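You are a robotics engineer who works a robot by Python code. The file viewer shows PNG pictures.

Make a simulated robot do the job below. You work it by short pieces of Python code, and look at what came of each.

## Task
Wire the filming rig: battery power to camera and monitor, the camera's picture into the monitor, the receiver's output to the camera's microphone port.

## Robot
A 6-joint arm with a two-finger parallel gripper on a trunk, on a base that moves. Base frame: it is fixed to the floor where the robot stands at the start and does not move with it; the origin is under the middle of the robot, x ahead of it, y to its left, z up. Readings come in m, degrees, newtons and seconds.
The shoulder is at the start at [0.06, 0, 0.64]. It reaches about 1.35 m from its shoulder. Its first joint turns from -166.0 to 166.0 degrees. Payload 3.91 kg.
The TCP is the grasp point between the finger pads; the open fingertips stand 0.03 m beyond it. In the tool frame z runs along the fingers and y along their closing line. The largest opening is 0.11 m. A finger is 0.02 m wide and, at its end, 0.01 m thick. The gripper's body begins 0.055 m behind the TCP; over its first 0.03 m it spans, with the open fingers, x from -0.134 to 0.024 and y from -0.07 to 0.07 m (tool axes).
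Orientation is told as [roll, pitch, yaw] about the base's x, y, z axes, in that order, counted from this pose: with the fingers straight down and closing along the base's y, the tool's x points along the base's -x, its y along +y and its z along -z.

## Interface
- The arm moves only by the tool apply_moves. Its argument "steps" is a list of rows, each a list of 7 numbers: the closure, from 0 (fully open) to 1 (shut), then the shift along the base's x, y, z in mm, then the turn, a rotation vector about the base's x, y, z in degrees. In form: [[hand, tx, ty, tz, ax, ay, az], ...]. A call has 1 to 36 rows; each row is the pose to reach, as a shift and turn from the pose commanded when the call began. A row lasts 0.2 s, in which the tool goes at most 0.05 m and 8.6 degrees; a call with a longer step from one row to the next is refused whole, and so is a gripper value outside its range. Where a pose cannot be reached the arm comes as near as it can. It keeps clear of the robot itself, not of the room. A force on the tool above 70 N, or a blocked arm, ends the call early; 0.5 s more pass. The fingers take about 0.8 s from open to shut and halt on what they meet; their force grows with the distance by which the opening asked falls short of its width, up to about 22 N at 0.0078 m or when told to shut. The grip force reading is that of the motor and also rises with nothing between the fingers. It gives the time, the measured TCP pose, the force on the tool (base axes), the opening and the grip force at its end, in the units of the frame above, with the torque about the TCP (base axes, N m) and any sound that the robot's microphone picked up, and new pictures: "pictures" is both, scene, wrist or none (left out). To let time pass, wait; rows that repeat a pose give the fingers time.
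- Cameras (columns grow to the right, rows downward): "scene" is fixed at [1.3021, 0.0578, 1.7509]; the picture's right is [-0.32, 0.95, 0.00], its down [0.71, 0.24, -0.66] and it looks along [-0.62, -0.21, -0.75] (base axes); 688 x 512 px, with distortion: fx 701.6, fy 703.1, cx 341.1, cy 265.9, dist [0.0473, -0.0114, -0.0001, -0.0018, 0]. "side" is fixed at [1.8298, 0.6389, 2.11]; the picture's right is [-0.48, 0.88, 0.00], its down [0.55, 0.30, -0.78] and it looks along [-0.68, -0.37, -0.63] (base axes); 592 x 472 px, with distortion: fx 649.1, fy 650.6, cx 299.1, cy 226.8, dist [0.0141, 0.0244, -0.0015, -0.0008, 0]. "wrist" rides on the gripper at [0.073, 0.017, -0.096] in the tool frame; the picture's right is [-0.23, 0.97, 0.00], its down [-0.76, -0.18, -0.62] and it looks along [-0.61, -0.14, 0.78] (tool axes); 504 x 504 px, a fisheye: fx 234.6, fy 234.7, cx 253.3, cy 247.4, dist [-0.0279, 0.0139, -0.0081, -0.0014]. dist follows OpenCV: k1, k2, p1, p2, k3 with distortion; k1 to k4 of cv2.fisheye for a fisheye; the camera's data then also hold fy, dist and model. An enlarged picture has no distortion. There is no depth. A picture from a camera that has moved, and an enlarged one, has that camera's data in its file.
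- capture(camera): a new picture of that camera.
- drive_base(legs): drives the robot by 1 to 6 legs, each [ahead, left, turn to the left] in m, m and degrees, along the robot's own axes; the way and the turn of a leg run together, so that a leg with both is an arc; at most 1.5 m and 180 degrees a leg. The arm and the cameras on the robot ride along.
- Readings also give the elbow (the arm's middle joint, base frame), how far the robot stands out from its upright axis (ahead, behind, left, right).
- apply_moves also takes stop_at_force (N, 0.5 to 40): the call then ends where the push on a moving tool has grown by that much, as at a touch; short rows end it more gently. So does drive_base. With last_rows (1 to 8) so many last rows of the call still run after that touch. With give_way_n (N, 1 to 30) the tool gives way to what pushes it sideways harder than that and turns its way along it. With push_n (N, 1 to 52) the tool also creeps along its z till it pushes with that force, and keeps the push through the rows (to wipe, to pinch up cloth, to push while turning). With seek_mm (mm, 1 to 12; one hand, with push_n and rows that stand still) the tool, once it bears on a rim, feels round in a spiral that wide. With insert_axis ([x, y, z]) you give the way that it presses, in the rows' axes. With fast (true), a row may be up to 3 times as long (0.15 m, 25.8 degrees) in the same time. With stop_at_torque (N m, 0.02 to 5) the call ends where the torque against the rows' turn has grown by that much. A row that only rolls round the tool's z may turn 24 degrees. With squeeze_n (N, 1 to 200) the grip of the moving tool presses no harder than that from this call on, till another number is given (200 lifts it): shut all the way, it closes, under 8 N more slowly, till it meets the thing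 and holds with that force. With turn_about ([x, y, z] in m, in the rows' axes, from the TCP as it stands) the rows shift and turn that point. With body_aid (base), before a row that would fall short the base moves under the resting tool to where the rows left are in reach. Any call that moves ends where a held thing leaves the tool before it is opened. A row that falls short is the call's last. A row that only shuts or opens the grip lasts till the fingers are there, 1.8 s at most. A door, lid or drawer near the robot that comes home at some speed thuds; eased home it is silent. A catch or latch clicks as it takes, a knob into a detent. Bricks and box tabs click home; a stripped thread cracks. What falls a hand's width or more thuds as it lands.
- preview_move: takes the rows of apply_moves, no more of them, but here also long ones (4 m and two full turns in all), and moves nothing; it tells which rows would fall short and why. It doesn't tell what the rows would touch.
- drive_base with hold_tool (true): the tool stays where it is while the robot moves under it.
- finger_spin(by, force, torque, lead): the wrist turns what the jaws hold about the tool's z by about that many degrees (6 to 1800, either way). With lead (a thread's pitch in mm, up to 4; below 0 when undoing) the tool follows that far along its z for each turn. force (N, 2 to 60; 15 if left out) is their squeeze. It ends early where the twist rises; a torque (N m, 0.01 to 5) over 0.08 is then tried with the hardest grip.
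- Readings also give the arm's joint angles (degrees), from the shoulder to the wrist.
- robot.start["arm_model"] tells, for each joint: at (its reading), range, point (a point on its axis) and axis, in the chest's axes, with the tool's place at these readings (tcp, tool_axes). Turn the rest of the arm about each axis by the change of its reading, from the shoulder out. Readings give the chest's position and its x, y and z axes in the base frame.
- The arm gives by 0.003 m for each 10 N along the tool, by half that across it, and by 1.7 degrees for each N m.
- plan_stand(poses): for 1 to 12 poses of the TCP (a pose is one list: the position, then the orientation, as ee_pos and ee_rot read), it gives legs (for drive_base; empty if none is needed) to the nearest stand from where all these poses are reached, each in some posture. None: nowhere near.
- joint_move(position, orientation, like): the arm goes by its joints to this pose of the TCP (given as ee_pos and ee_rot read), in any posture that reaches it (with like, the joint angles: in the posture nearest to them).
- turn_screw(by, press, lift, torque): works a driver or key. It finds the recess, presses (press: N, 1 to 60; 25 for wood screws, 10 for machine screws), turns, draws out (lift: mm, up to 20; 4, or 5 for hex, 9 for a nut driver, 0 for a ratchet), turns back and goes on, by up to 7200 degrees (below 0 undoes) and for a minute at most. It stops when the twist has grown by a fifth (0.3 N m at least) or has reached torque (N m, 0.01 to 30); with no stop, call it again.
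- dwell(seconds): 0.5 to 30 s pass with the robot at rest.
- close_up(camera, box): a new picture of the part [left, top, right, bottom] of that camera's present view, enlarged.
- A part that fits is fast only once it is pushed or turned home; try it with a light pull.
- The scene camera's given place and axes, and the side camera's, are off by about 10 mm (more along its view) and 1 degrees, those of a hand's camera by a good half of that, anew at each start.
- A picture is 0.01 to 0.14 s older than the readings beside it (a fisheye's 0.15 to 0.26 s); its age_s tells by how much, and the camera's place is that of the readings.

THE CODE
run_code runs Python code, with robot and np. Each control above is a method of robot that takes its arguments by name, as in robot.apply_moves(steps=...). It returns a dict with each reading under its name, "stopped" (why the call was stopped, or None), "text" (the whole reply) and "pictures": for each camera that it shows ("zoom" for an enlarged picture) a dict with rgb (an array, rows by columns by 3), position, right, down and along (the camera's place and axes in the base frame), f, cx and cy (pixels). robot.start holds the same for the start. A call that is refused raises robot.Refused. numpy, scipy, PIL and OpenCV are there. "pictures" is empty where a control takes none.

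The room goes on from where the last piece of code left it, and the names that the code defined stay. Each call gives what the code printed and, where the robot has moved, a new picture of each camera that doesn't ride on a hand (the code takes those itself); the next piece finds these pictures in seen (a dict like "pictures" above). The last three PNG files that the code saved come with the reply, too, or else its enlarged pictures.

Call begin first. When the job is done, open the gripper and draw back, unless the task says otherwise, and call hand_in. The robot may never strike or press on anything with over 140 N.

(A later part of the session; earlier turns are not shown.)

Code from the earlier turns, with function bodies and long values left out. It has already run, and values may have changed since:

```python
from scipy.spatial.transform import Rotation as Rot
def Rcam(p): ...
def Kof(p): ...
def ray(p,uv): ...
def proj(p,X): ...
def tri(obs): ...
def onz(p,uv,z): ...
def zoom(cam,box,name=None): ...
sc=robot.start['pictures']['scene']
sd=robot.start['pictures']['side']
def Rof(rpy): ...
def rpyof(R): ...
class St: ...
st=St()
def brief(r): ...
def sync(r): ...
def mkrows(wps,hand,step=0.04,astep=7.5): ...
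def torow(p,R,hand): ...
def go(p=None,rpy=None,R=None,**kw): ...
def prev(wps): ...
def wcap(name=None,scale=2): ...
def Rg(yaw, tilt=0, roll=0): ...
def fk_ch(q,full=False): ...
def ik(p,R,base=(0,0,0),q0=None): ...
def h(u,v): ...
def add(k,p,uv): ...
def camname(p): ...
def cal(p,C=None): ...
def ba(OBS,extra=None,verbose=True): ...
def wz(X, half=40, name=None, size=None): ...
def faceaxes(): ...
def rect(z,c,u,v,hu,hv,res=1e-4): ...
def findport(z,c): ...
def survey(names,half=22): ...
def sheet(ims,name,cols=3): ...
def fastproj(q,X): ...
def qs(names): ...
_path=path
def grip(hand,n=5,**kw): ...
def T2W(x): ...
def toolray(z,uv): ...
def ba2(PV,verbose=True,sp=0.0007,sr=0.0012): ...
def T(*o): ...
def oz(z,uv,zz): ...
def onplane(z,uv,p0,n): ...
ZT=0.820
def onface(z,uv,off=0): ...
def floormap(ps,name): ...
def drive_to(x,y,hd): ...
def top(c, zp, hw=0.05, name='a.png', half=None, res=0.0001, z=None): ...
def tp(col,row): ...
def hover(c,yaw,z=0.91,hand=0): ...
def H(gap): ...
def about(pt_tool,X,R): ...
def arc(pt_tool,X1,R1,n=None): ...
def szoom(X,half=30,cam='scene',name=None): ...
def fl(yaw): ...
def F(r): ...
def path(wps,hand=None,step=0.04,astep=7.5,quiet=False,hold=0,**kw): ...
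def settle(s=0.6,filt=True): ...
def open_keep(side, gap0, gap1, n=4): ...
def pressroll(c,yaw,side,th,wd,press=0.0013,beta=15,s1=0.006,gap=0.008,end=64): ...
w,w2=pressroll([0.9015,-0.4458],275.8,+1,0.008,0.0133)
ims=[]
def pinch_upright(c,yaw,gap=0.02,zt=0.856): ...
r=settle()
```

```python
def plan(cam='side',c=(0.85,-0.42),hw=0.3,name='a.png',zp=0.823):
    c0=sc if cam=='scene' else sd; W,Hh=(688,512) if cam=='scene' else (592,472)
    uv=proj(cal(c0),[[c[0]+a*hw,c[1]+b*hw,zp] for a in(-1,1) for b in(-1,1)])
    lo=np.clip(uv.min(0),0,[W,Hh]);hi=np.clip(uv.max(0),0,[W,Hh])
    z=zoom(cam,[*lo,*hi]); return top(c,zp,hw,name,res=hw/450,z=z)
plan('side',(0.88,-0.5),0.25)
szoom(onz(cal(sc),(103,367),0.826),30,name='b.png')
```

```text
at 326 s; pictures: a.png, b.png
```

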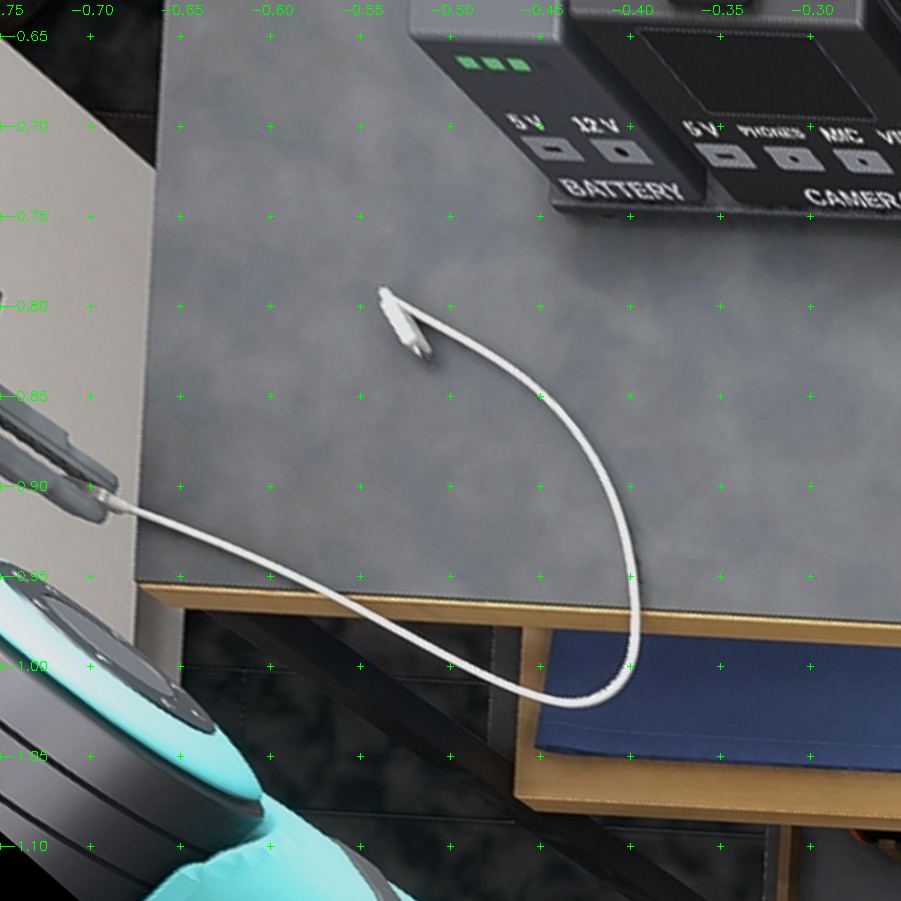

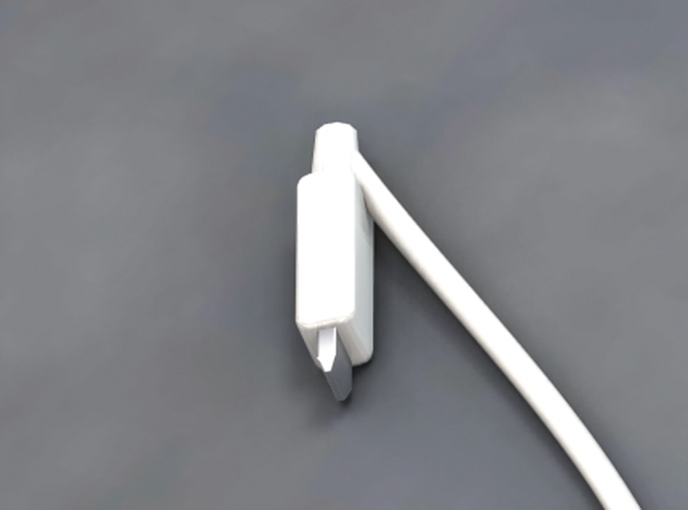

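```python
go(st.p+[0,0,0.03],step=0.01,quiet=True)
go([0.86,-0.66,0.97],R=Rg(262,0),step=0.012,quiet=True);settle(1)
szoom(T2W([0.03,0,0.03]),35,'side',name='b.png')
plan('side',(0.88,-0.5),0.25)
```

```text
at 331 s; pictures: scene, side, b.png, a.png
```

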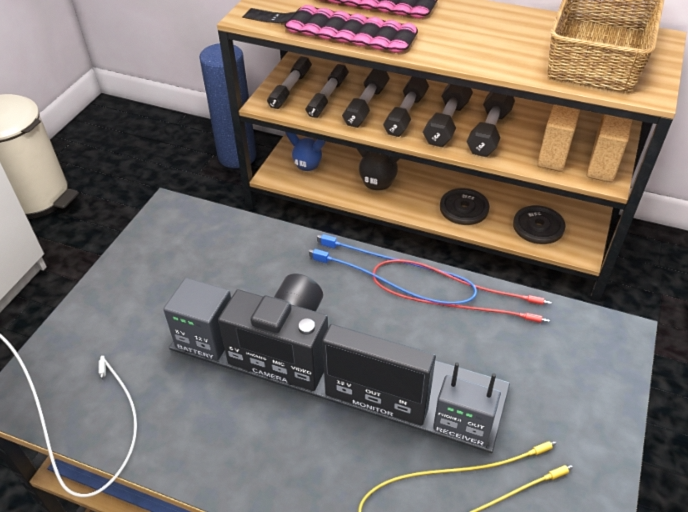

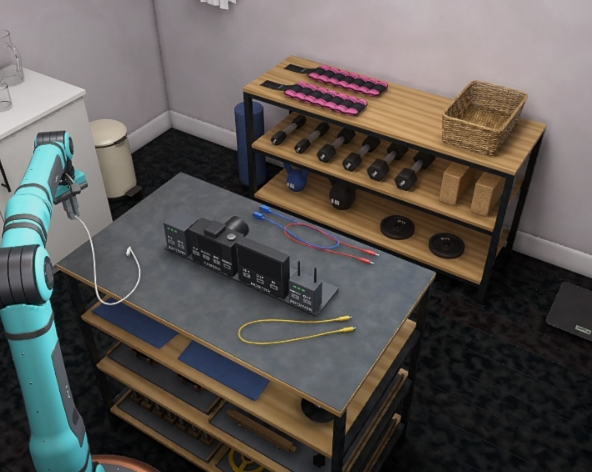

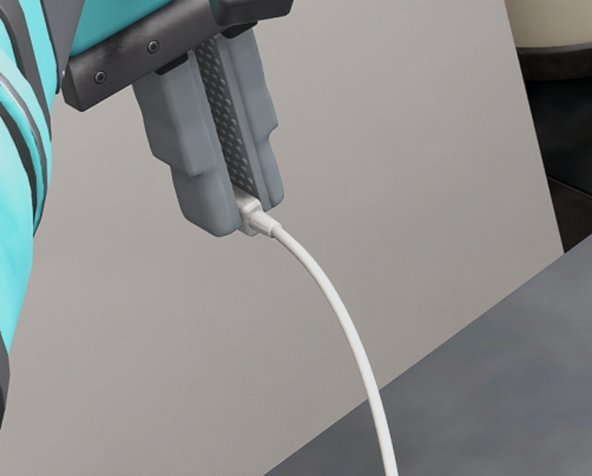

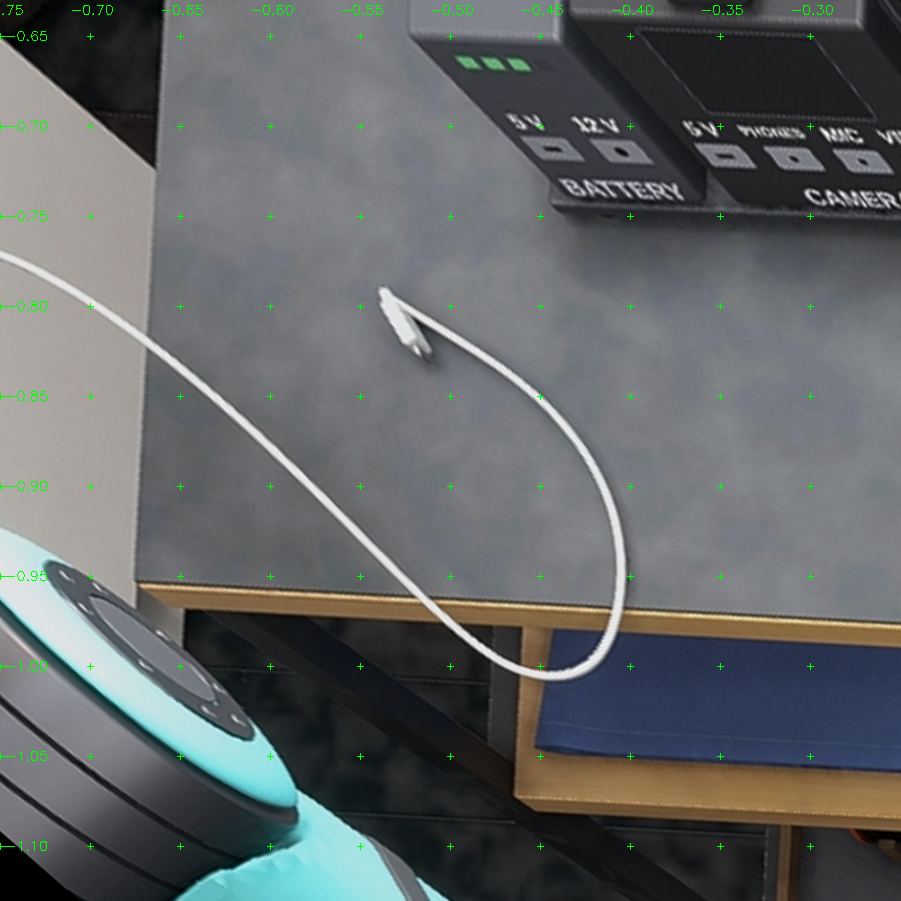

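```python
path([([0.85,-0.60,1.08],Rg(270,0)),([0.82,-0.48,1.13],Rg(280,0))],step=0.015,quiet=True);settle(1)
a=robot.capture(camera='scene')['pictures']['scene']['rgb']
path([([0.83,-0.50,1.02],Rg(280,0)),([0.85,-0.57,0.93],Rg(280,0))],step=0.015,quiet=True);settle(1)
b=robot.capture(camera='scene')['pictures']['scene']['rgb']
sheet([a,b],'b.png',2)
plan('side',(0.88,-0.5),0.25)
```

```text
at 341 s; pictures: scene, side, b.png, a.png
```

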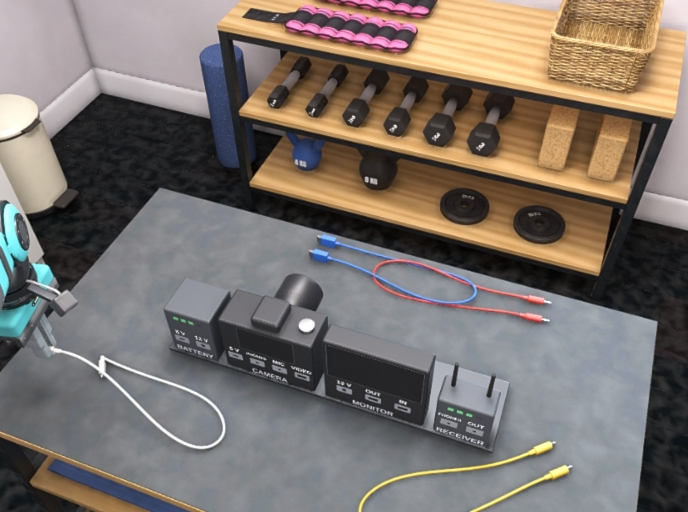

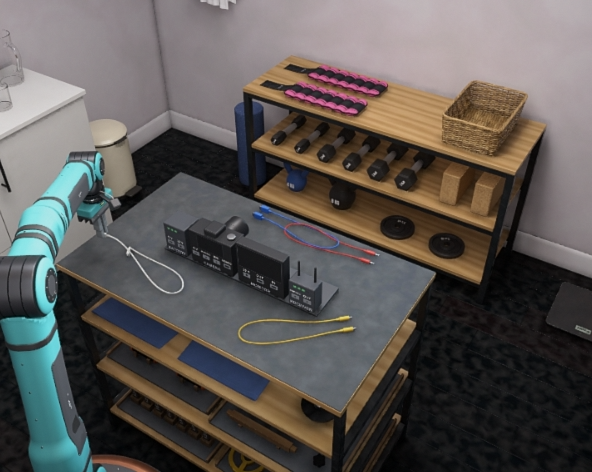

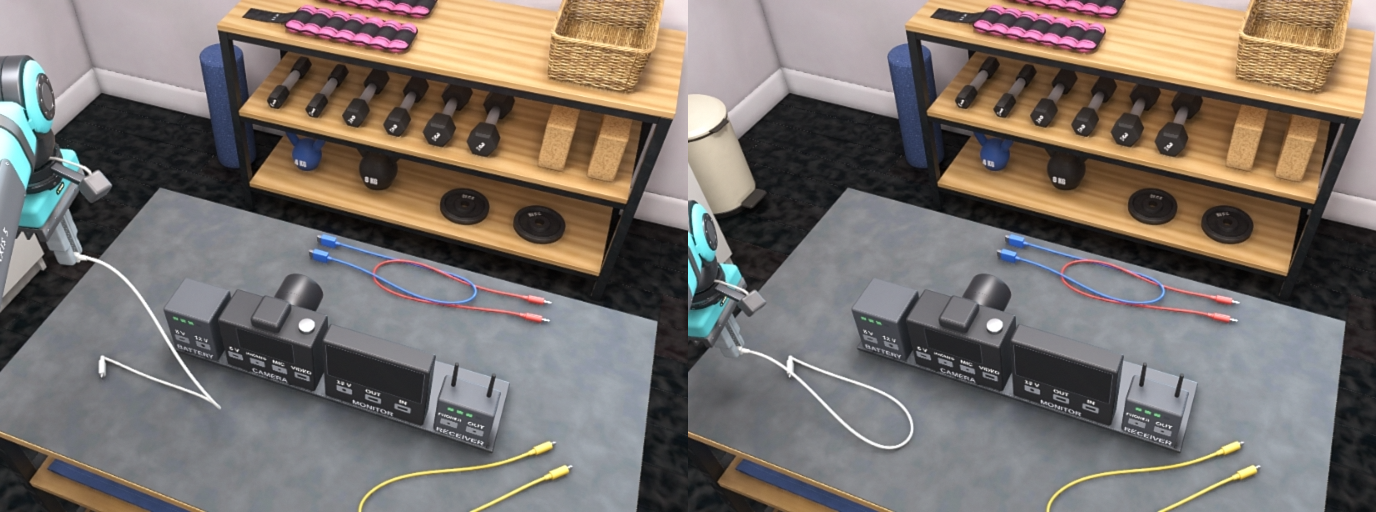

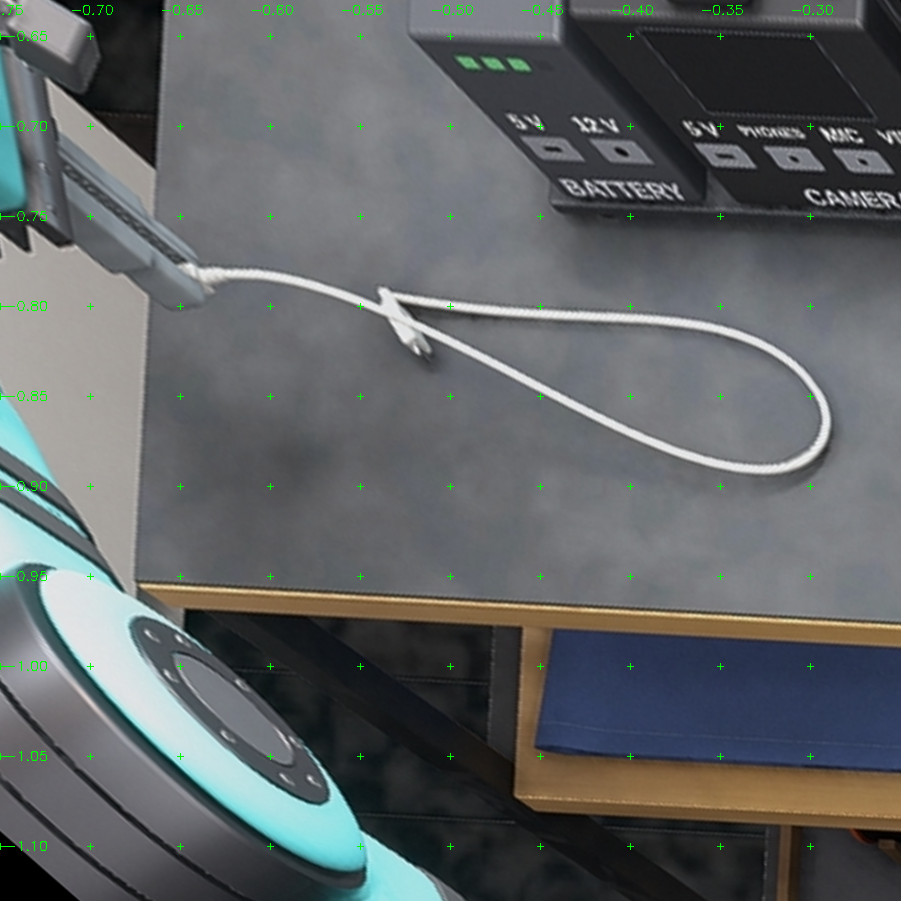

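```python
path([([0.885,-0.63,0.89],Rg(280,0)),([0.912,-0.68,0.868],Rg(275,0)),([0.915,-0.699,0.862],Rg(265,0))],step=0.01,astep=3,quiet=True);settle()
go([0.915,-0.699,0.853],step=0.003,quiet=True,stop_at_force=1.5);r=settle();brief(r)
plan('side',(0.88,-0.5),0.25)
wz(T2W([0.02,0,0.03]),70,'b.png')
```

```text
pos [ 0.9142 -0.6998  0.8531] rot [0.1, 0.3, -94.9] F [-0.1, -0.4, 0.6] T [0.02, -0.04, 0.0] gap 0.007 ff 22.4 J [-46.4, 10.5, 0.0, 100.6, -0.2, 69.0, -40.6] stop: None
   > mean force: [0.09, -0.17, -0.03]
at 348 s; pictures: scene, side, a.png, b.png
```

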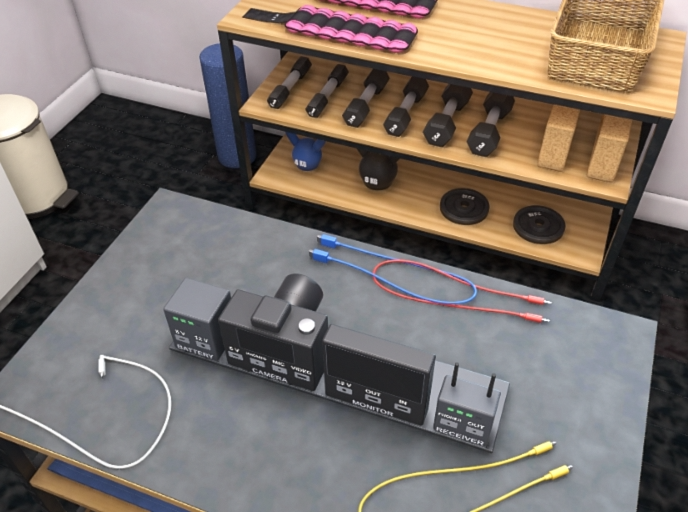

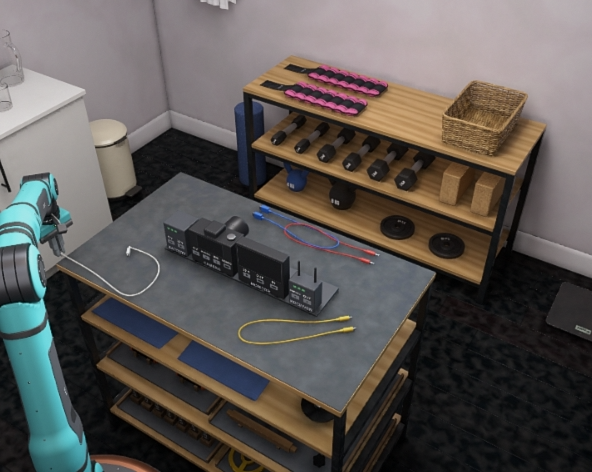

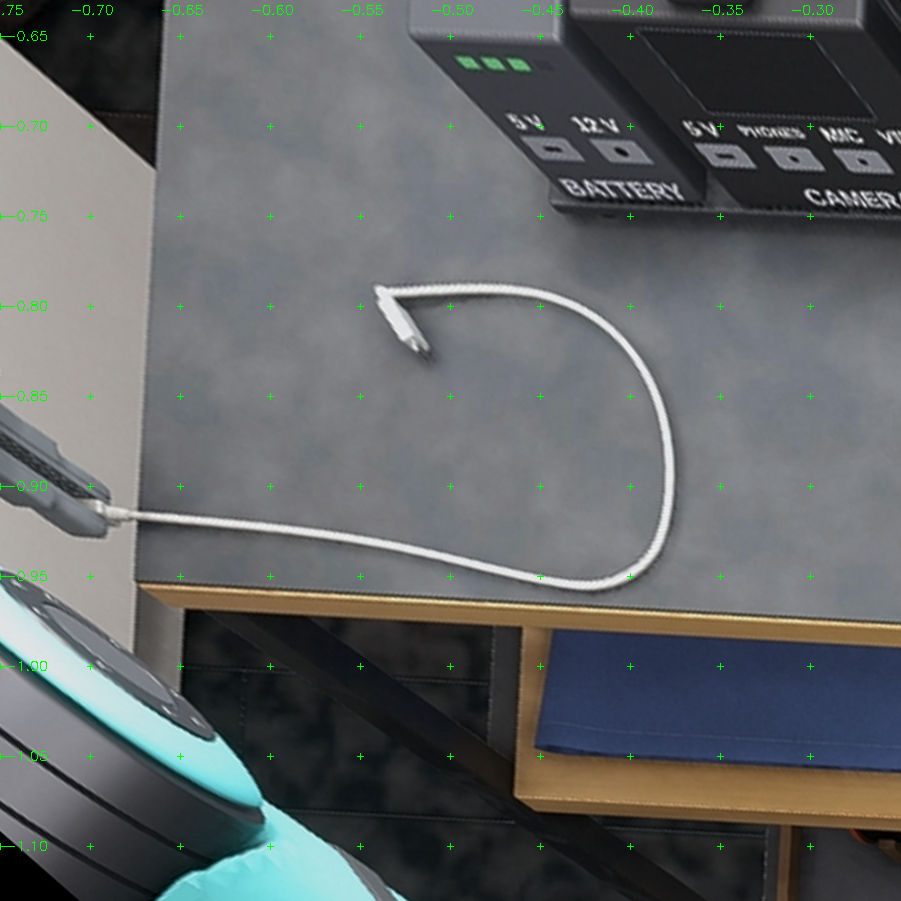

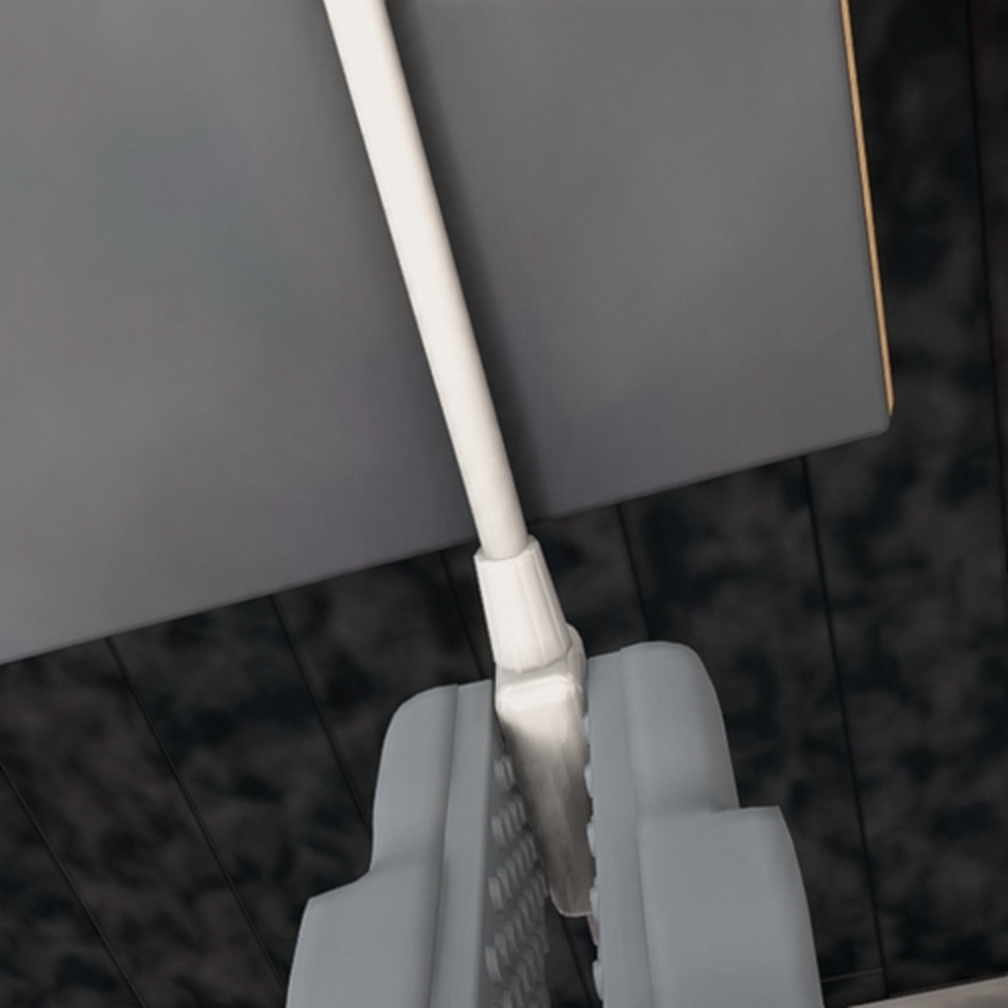

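```python
go([0.915,-0.699,0.862],step=0.004,quiet=True)
go([0.912,-0.645,0.862],step=0.008,quiet=True)
go([0.912,-0.645,0.8555],step=0.003,quiet=True,stop_at_force=2)
grip(H(0.02),4)
go(st.p+[0,0,0.025],quiet=True)
hover([0.912,-0.62],265)
top([0.912,-0.62],0.826)
```

```text
at 355 s; pictures: scene, side, a.png
```

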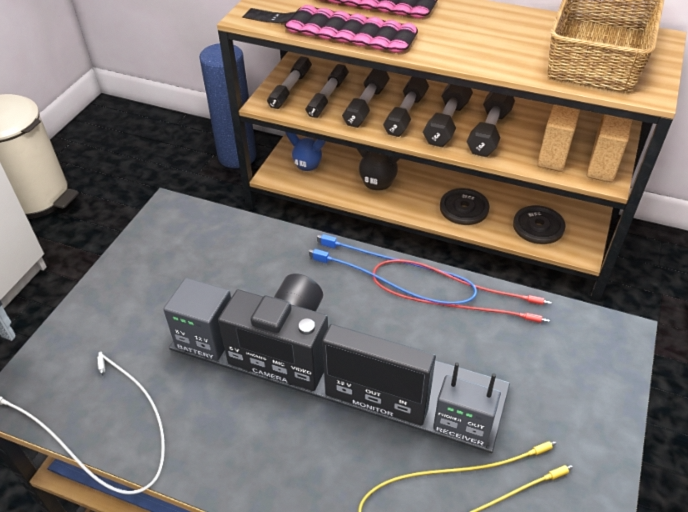

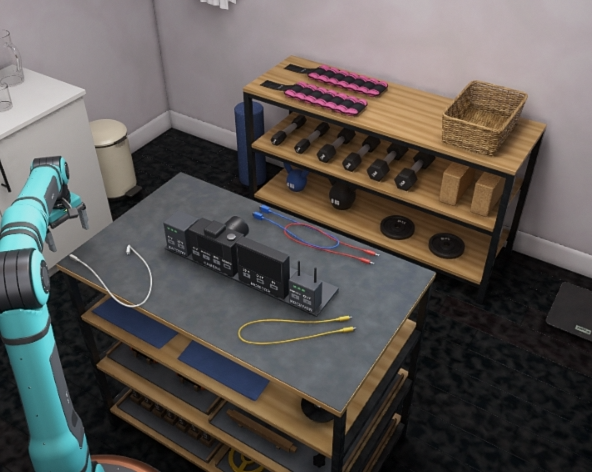

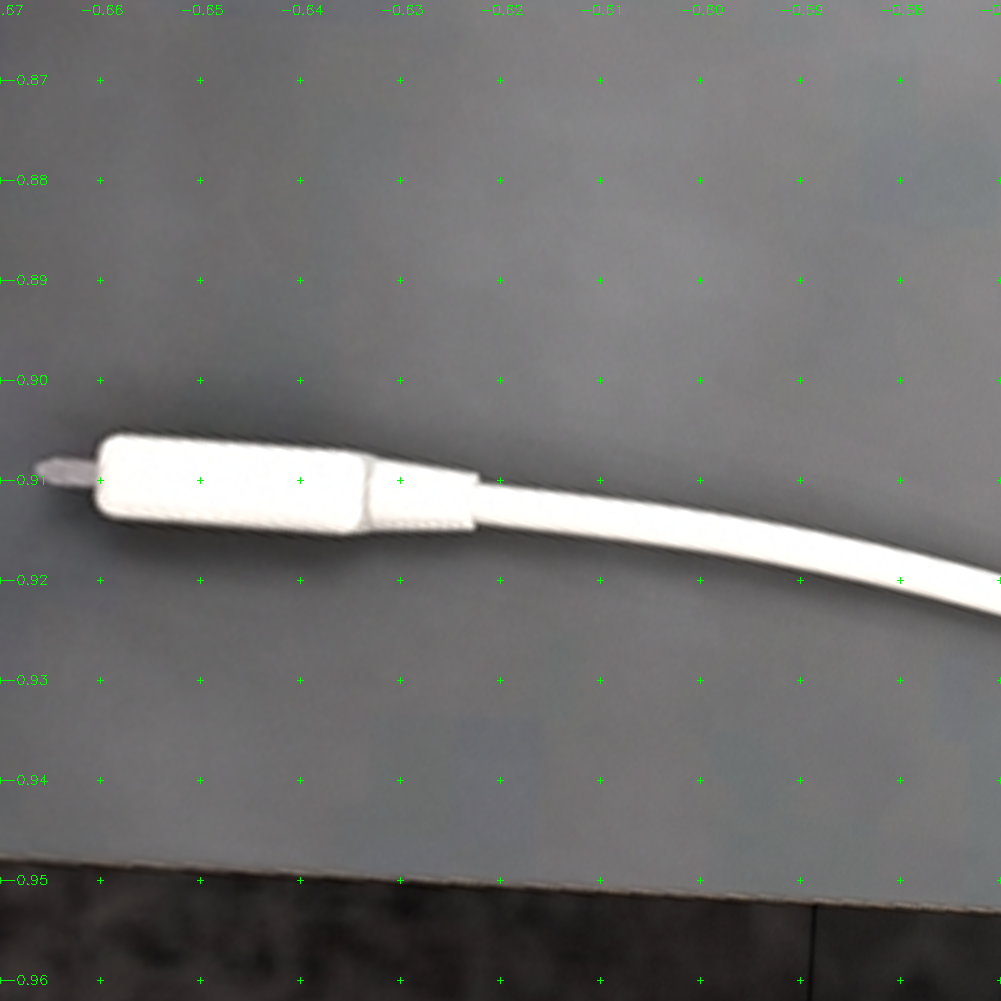

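```python
path([([0.9145,-0.605,0.92],Rg(175,0)),([0.9145,-0.605,0.90],Rg(83,0))],hand=H(0.02),quiet=True);settle()
go([0.9145,-0.605,0.86],step=0.015,quiet=True);settle()
go([0.9145,-0.605,0.851],step=0.003,quiet=True,stop_at_force=2)
r=grip(1.0,7,squeeze_n=8);print(r['finger_gap'])
k0=wz(T2W([0.02,0,0.03]),70)
go(st.p+[0,0,0.045],step=0.006,quiet=True);r=settle(1);brief(r)
k1=wz(T2W([0.02,0,0.03]),70)
sheet([k0['rgb'],k1['rgb']],'a.png',2)
szoom(T2W([0.01,0,0.03]),35,'side',name='b.png')
```

```text
0.0039
pos [ 0.9136 -0.6048  0.8972] rot [-0.2, -0.2, 83.1] F [0.1, -0.4, -0.9] T [0.02, 0.02, 0.0] gap 0.0039 ff 9.1 J [-40.1, 3.7, 0.0, 104.2, -0.1, 72.2, 135.3] stop: None
   > mean force: [0.27, -0.07, -0.21]
at 370 s; pictures: scene, side, a.png, b.png
```

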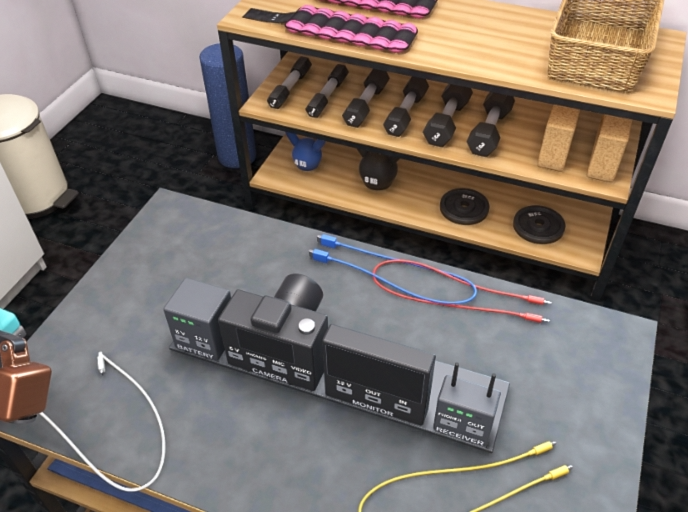

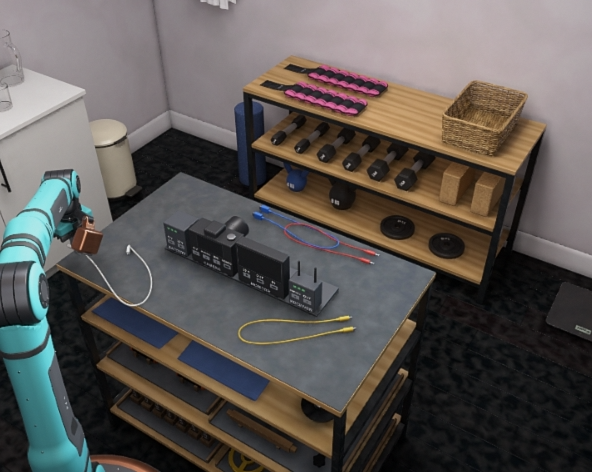

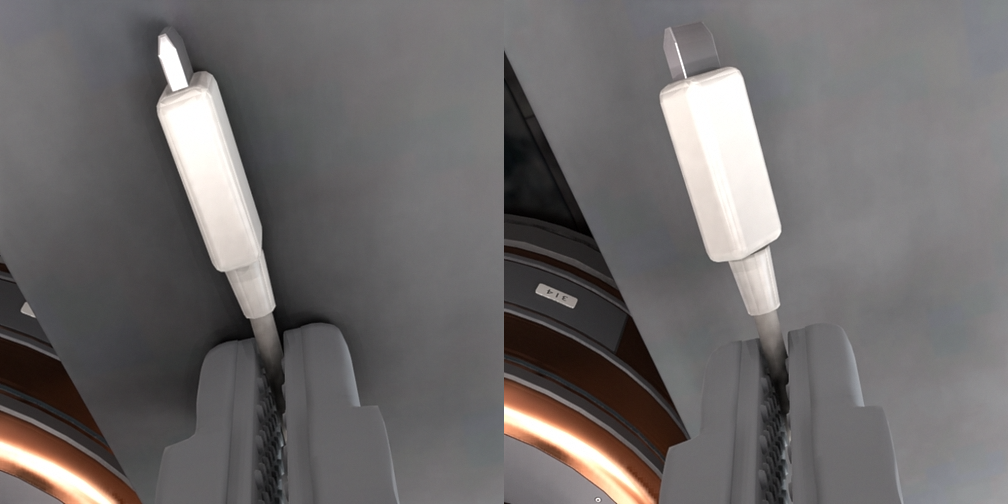

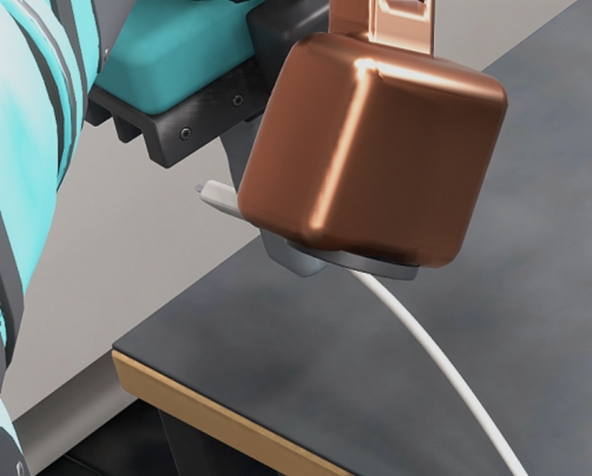

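```python
f,l=fl(83)
Rr=Rot.from_rotvec(-l*np.radians(10)).as_matrix()@Rg(83,0,50)
print(Rr[:,2],Rr[:,0])
w=arc([0,0,0.03],[0.90,-0.59,0.855],Rr);prev(w)
path(w,quiet=True);settle(1)
k0=wz(T2W([0.025,0,0.03]),70)
path(arc([0,0,0.03],[0.90,-0.59,0.8335],Rr),step=0.003,stop_at_force=2,quiet=True);r=settle();brief(r)
k1=wz(T2W([0.025,0,0.03]),70)
sheet([k0['rgb'],k1['rgb']],'a.png',2)
szoom(T2W([0.01,0,0.03]),35,'side',name='b.png')
```

```text
[-0.7467  0.2041 -0.633 ] [-0.12   -0.9775 -0.1736]
would fall short: row 9 (row 9: joint 6 at its end (1 is at the shoulder); short by 0.004 m and 5.0 degrees; another posture of the arm reaches the last pose; with body_aid the robot looks for a place from which the rows are in reach)
!! off target [ 0.9224 -0.5961  0.874 ]
pos [ 0.9202 -0.5973  0.8792] rot [44.7, -9.3, 83.9] F [0.5, 0.2, -0.8] T [-0.01, 0.01, 0.0] gap 0.0039 ff 9.3 J [-52.6, -1.8, 0.0, 119.1, -53.1, 54.6, 172.2] stop: None
   > out of reach, approached as far as the arm can: row 9 (row 9: joint 6 at its end (1 is at the shoulder); short by 0.004 m and 5.0 degrees)
   > joints allow a turn about the tool's z of: [0.0, -340.0]
!! off target [ 0.9224 -0.5961  0.8525]
pos [ 0.9185 -0.5951  0.8755] rot [44.8, -9.9, 83.9] F [-0.3, 0.5, 0.4] T [-0.02, 0.02, 0.0] gap 0.0039 ff 9.0 J [-52.5, -1.7, 0.0, 119.4, -53.6, 54.7, 172.4] stop: None
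   > out of reach, approached as far as the arm can: row 3 (row 3: joint 6 at its end (1 is at the shoulder); short by 0.005 m and 1.0 degrees)
   > joints allow a turn about the tool's z of: [0.0, -340.0]
pos [ 0.9184 -0.595   0.8754] rot [44.8, -9.8, 83.9] F [0.5, -0.1, -0.3] T [0.03, -0.02, 0.03] gap 0.0039 ff 9.4 J [-52.5, -1.7, 0.0, 119.4, -53.6, 54.7, 172.4] stop: None
   > mean force: [0.35, 0.14, -0.19]
at 375 s; pictures: scene, side, a.png, b.png
```

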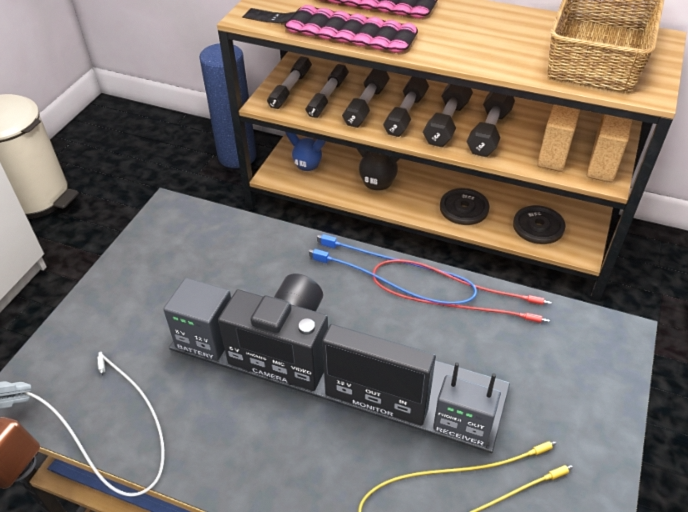

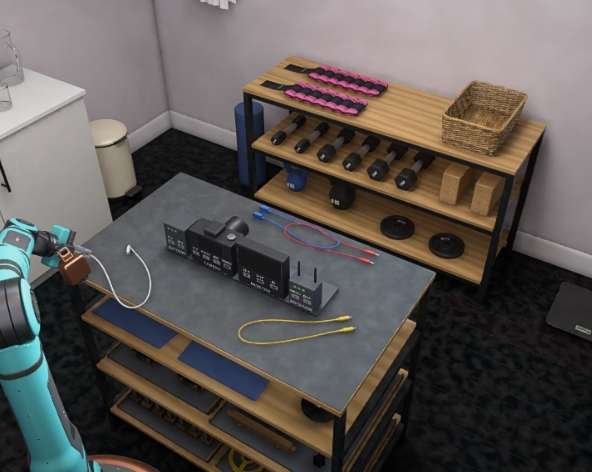

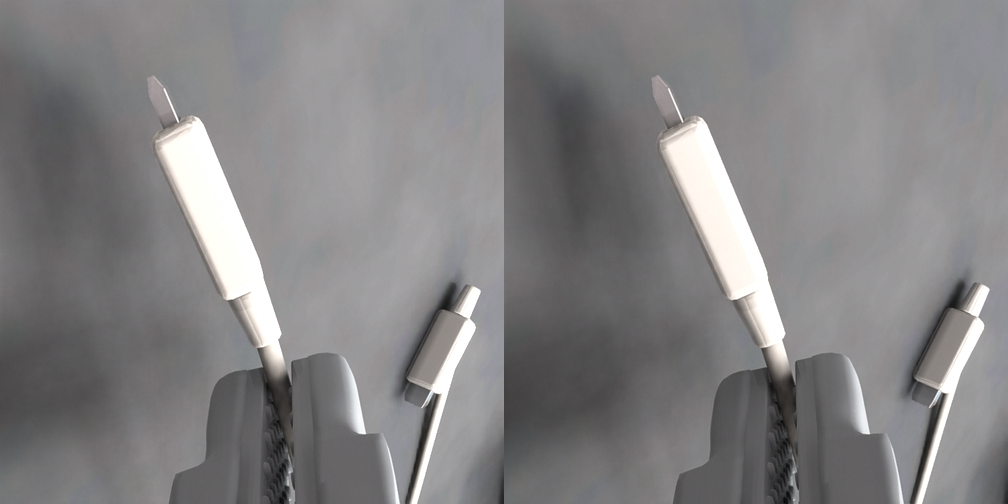

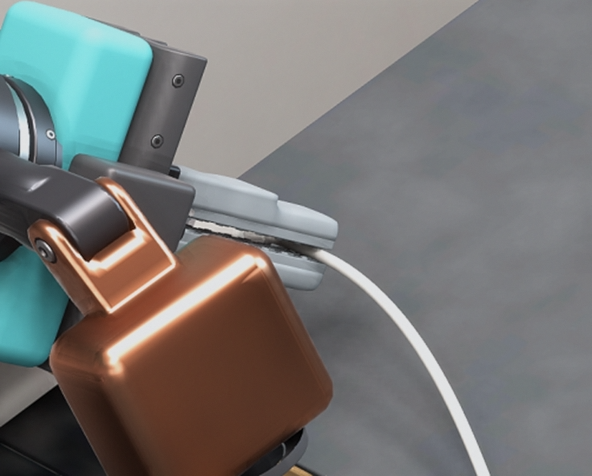

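```python
Rr=Rot.from_rotvec(-l*np.radians(12)).as_matrix()@Rg(88,0,25)
path(arc([0,0,0.03],[0.90,-0.59,0.855],Rr),quiet=True);settle(1)
ims=[wz(T2W([0.025,0,0.03]),70)['rgb']]
for z in(0.843,0.836,0.829):
    path(arc([0,0,0.03],[0.90,-0.59,z],Rr),step=0.003,stop_at_force=2,quiet=True);r=settle();ims.append(wz(T2W([0.025,0,0.03]),70)['rgb'])
brief(r)
sheet(ims,'a.png',2)
```

```text
pos [ 0.9111 -0.5973  0.8559] rot [24.1, -11.8, 88.2] F [-0.1, -0.4, -0.4] T [-0.02, 0.01, -0.02] gap 0.0039 ff 9.1 J [-47.5, 1.8, 0.0, 113.3, -29.6, 59.6, 148.9] stop: None
   > mean force: [0.3, 0.05, 0.18]
at 382 s; pictures: scene, side, a.png
```

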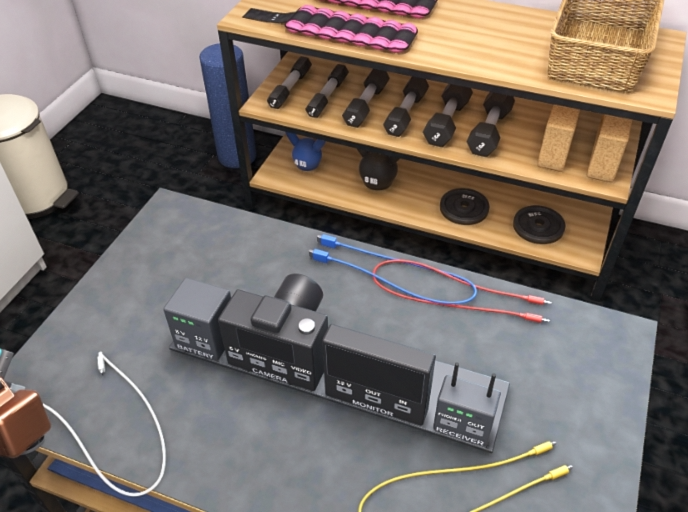

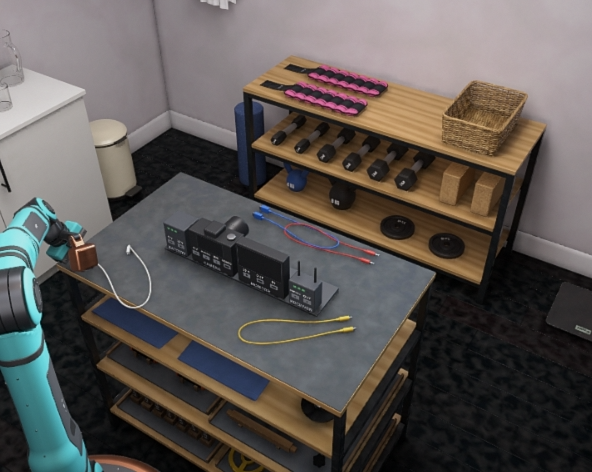

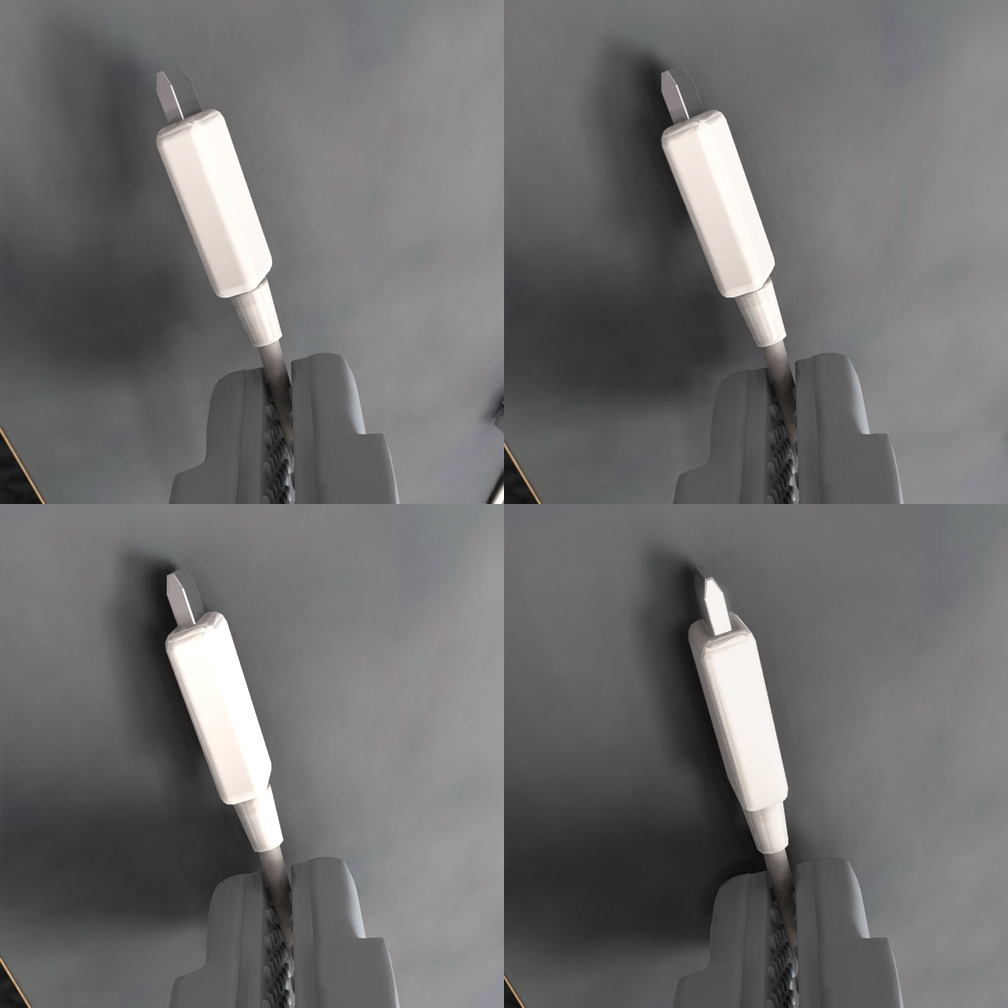

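```python
ims=[]
path(arc([0,0,0.03],[0.90,-0.59,0.845],Rr),step=0.003,quiet=True);settle(1.5);ims.append(wz(T2W([0.025,0,0.03]),70)['rgb'])
for x,z in((0.902,0.839),(0.909,0.835),(0.914,0.829)):
    path(arc([0,0,0.03],[x,-0.59,z],Rr),step=0.002,stop_at_force=2,quiet=True);r=settle();ims.append(wz(T2W([0.025,0,0.03]),70)['rgb'])
sheet(ims,'a.png',2)
```

```text
at 391 s; pictures: scene, side, a.png
```

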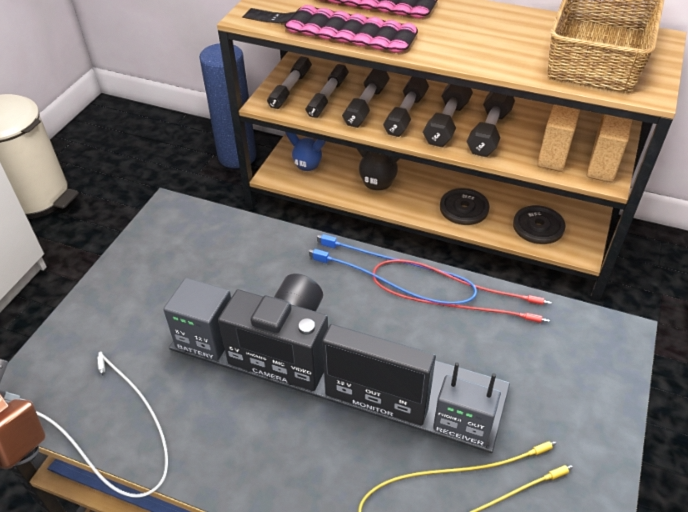

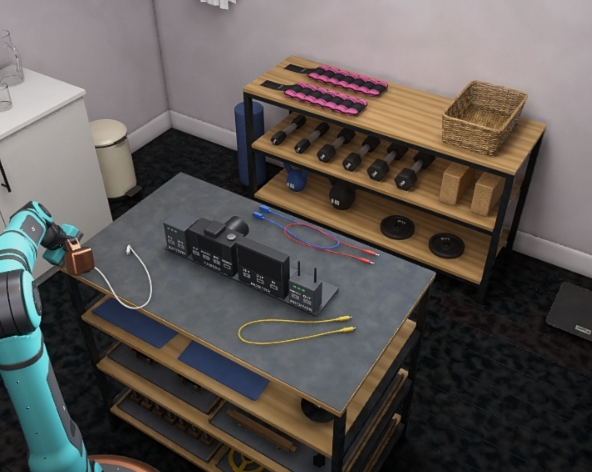

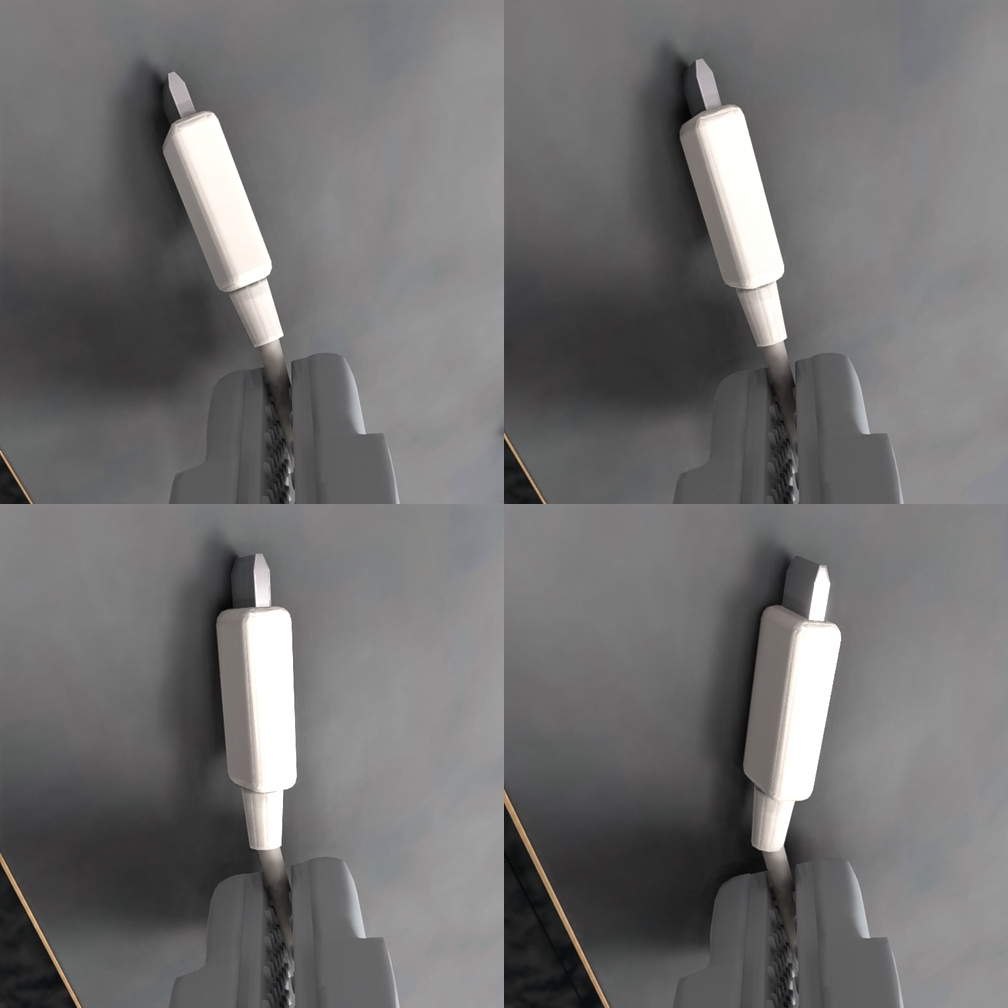

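```python
ims=[]
path(arc([0,0,0.03],[0.90,-0.59,0.845],Rr),step=0.003,quiet=True)
path(arc([0,0,0.03],[0.90,-0.59,0.87],Rg(88,0,0)),step=0.005,quiet=True)
for t in(0.5,2,4):
    settle(t);ims.append(wz(T2W([0.025,0,0.03]),70)['rgb'])
path(arc([0,0,0.03],[0.89,-0.59,0.95],Rg(88,0,0)),step=0.005,quiet=True);settle(1);ims.append(wz(T2W([0.025,0,0.03]),70)['rgb'])
sheet(ims,'a.png',2)
szoom(onz(cal(sc),(103,367),0.826),30,name='b.png')
```

```text
at 412 s; pictures: scene, side, a.png, b.png
```

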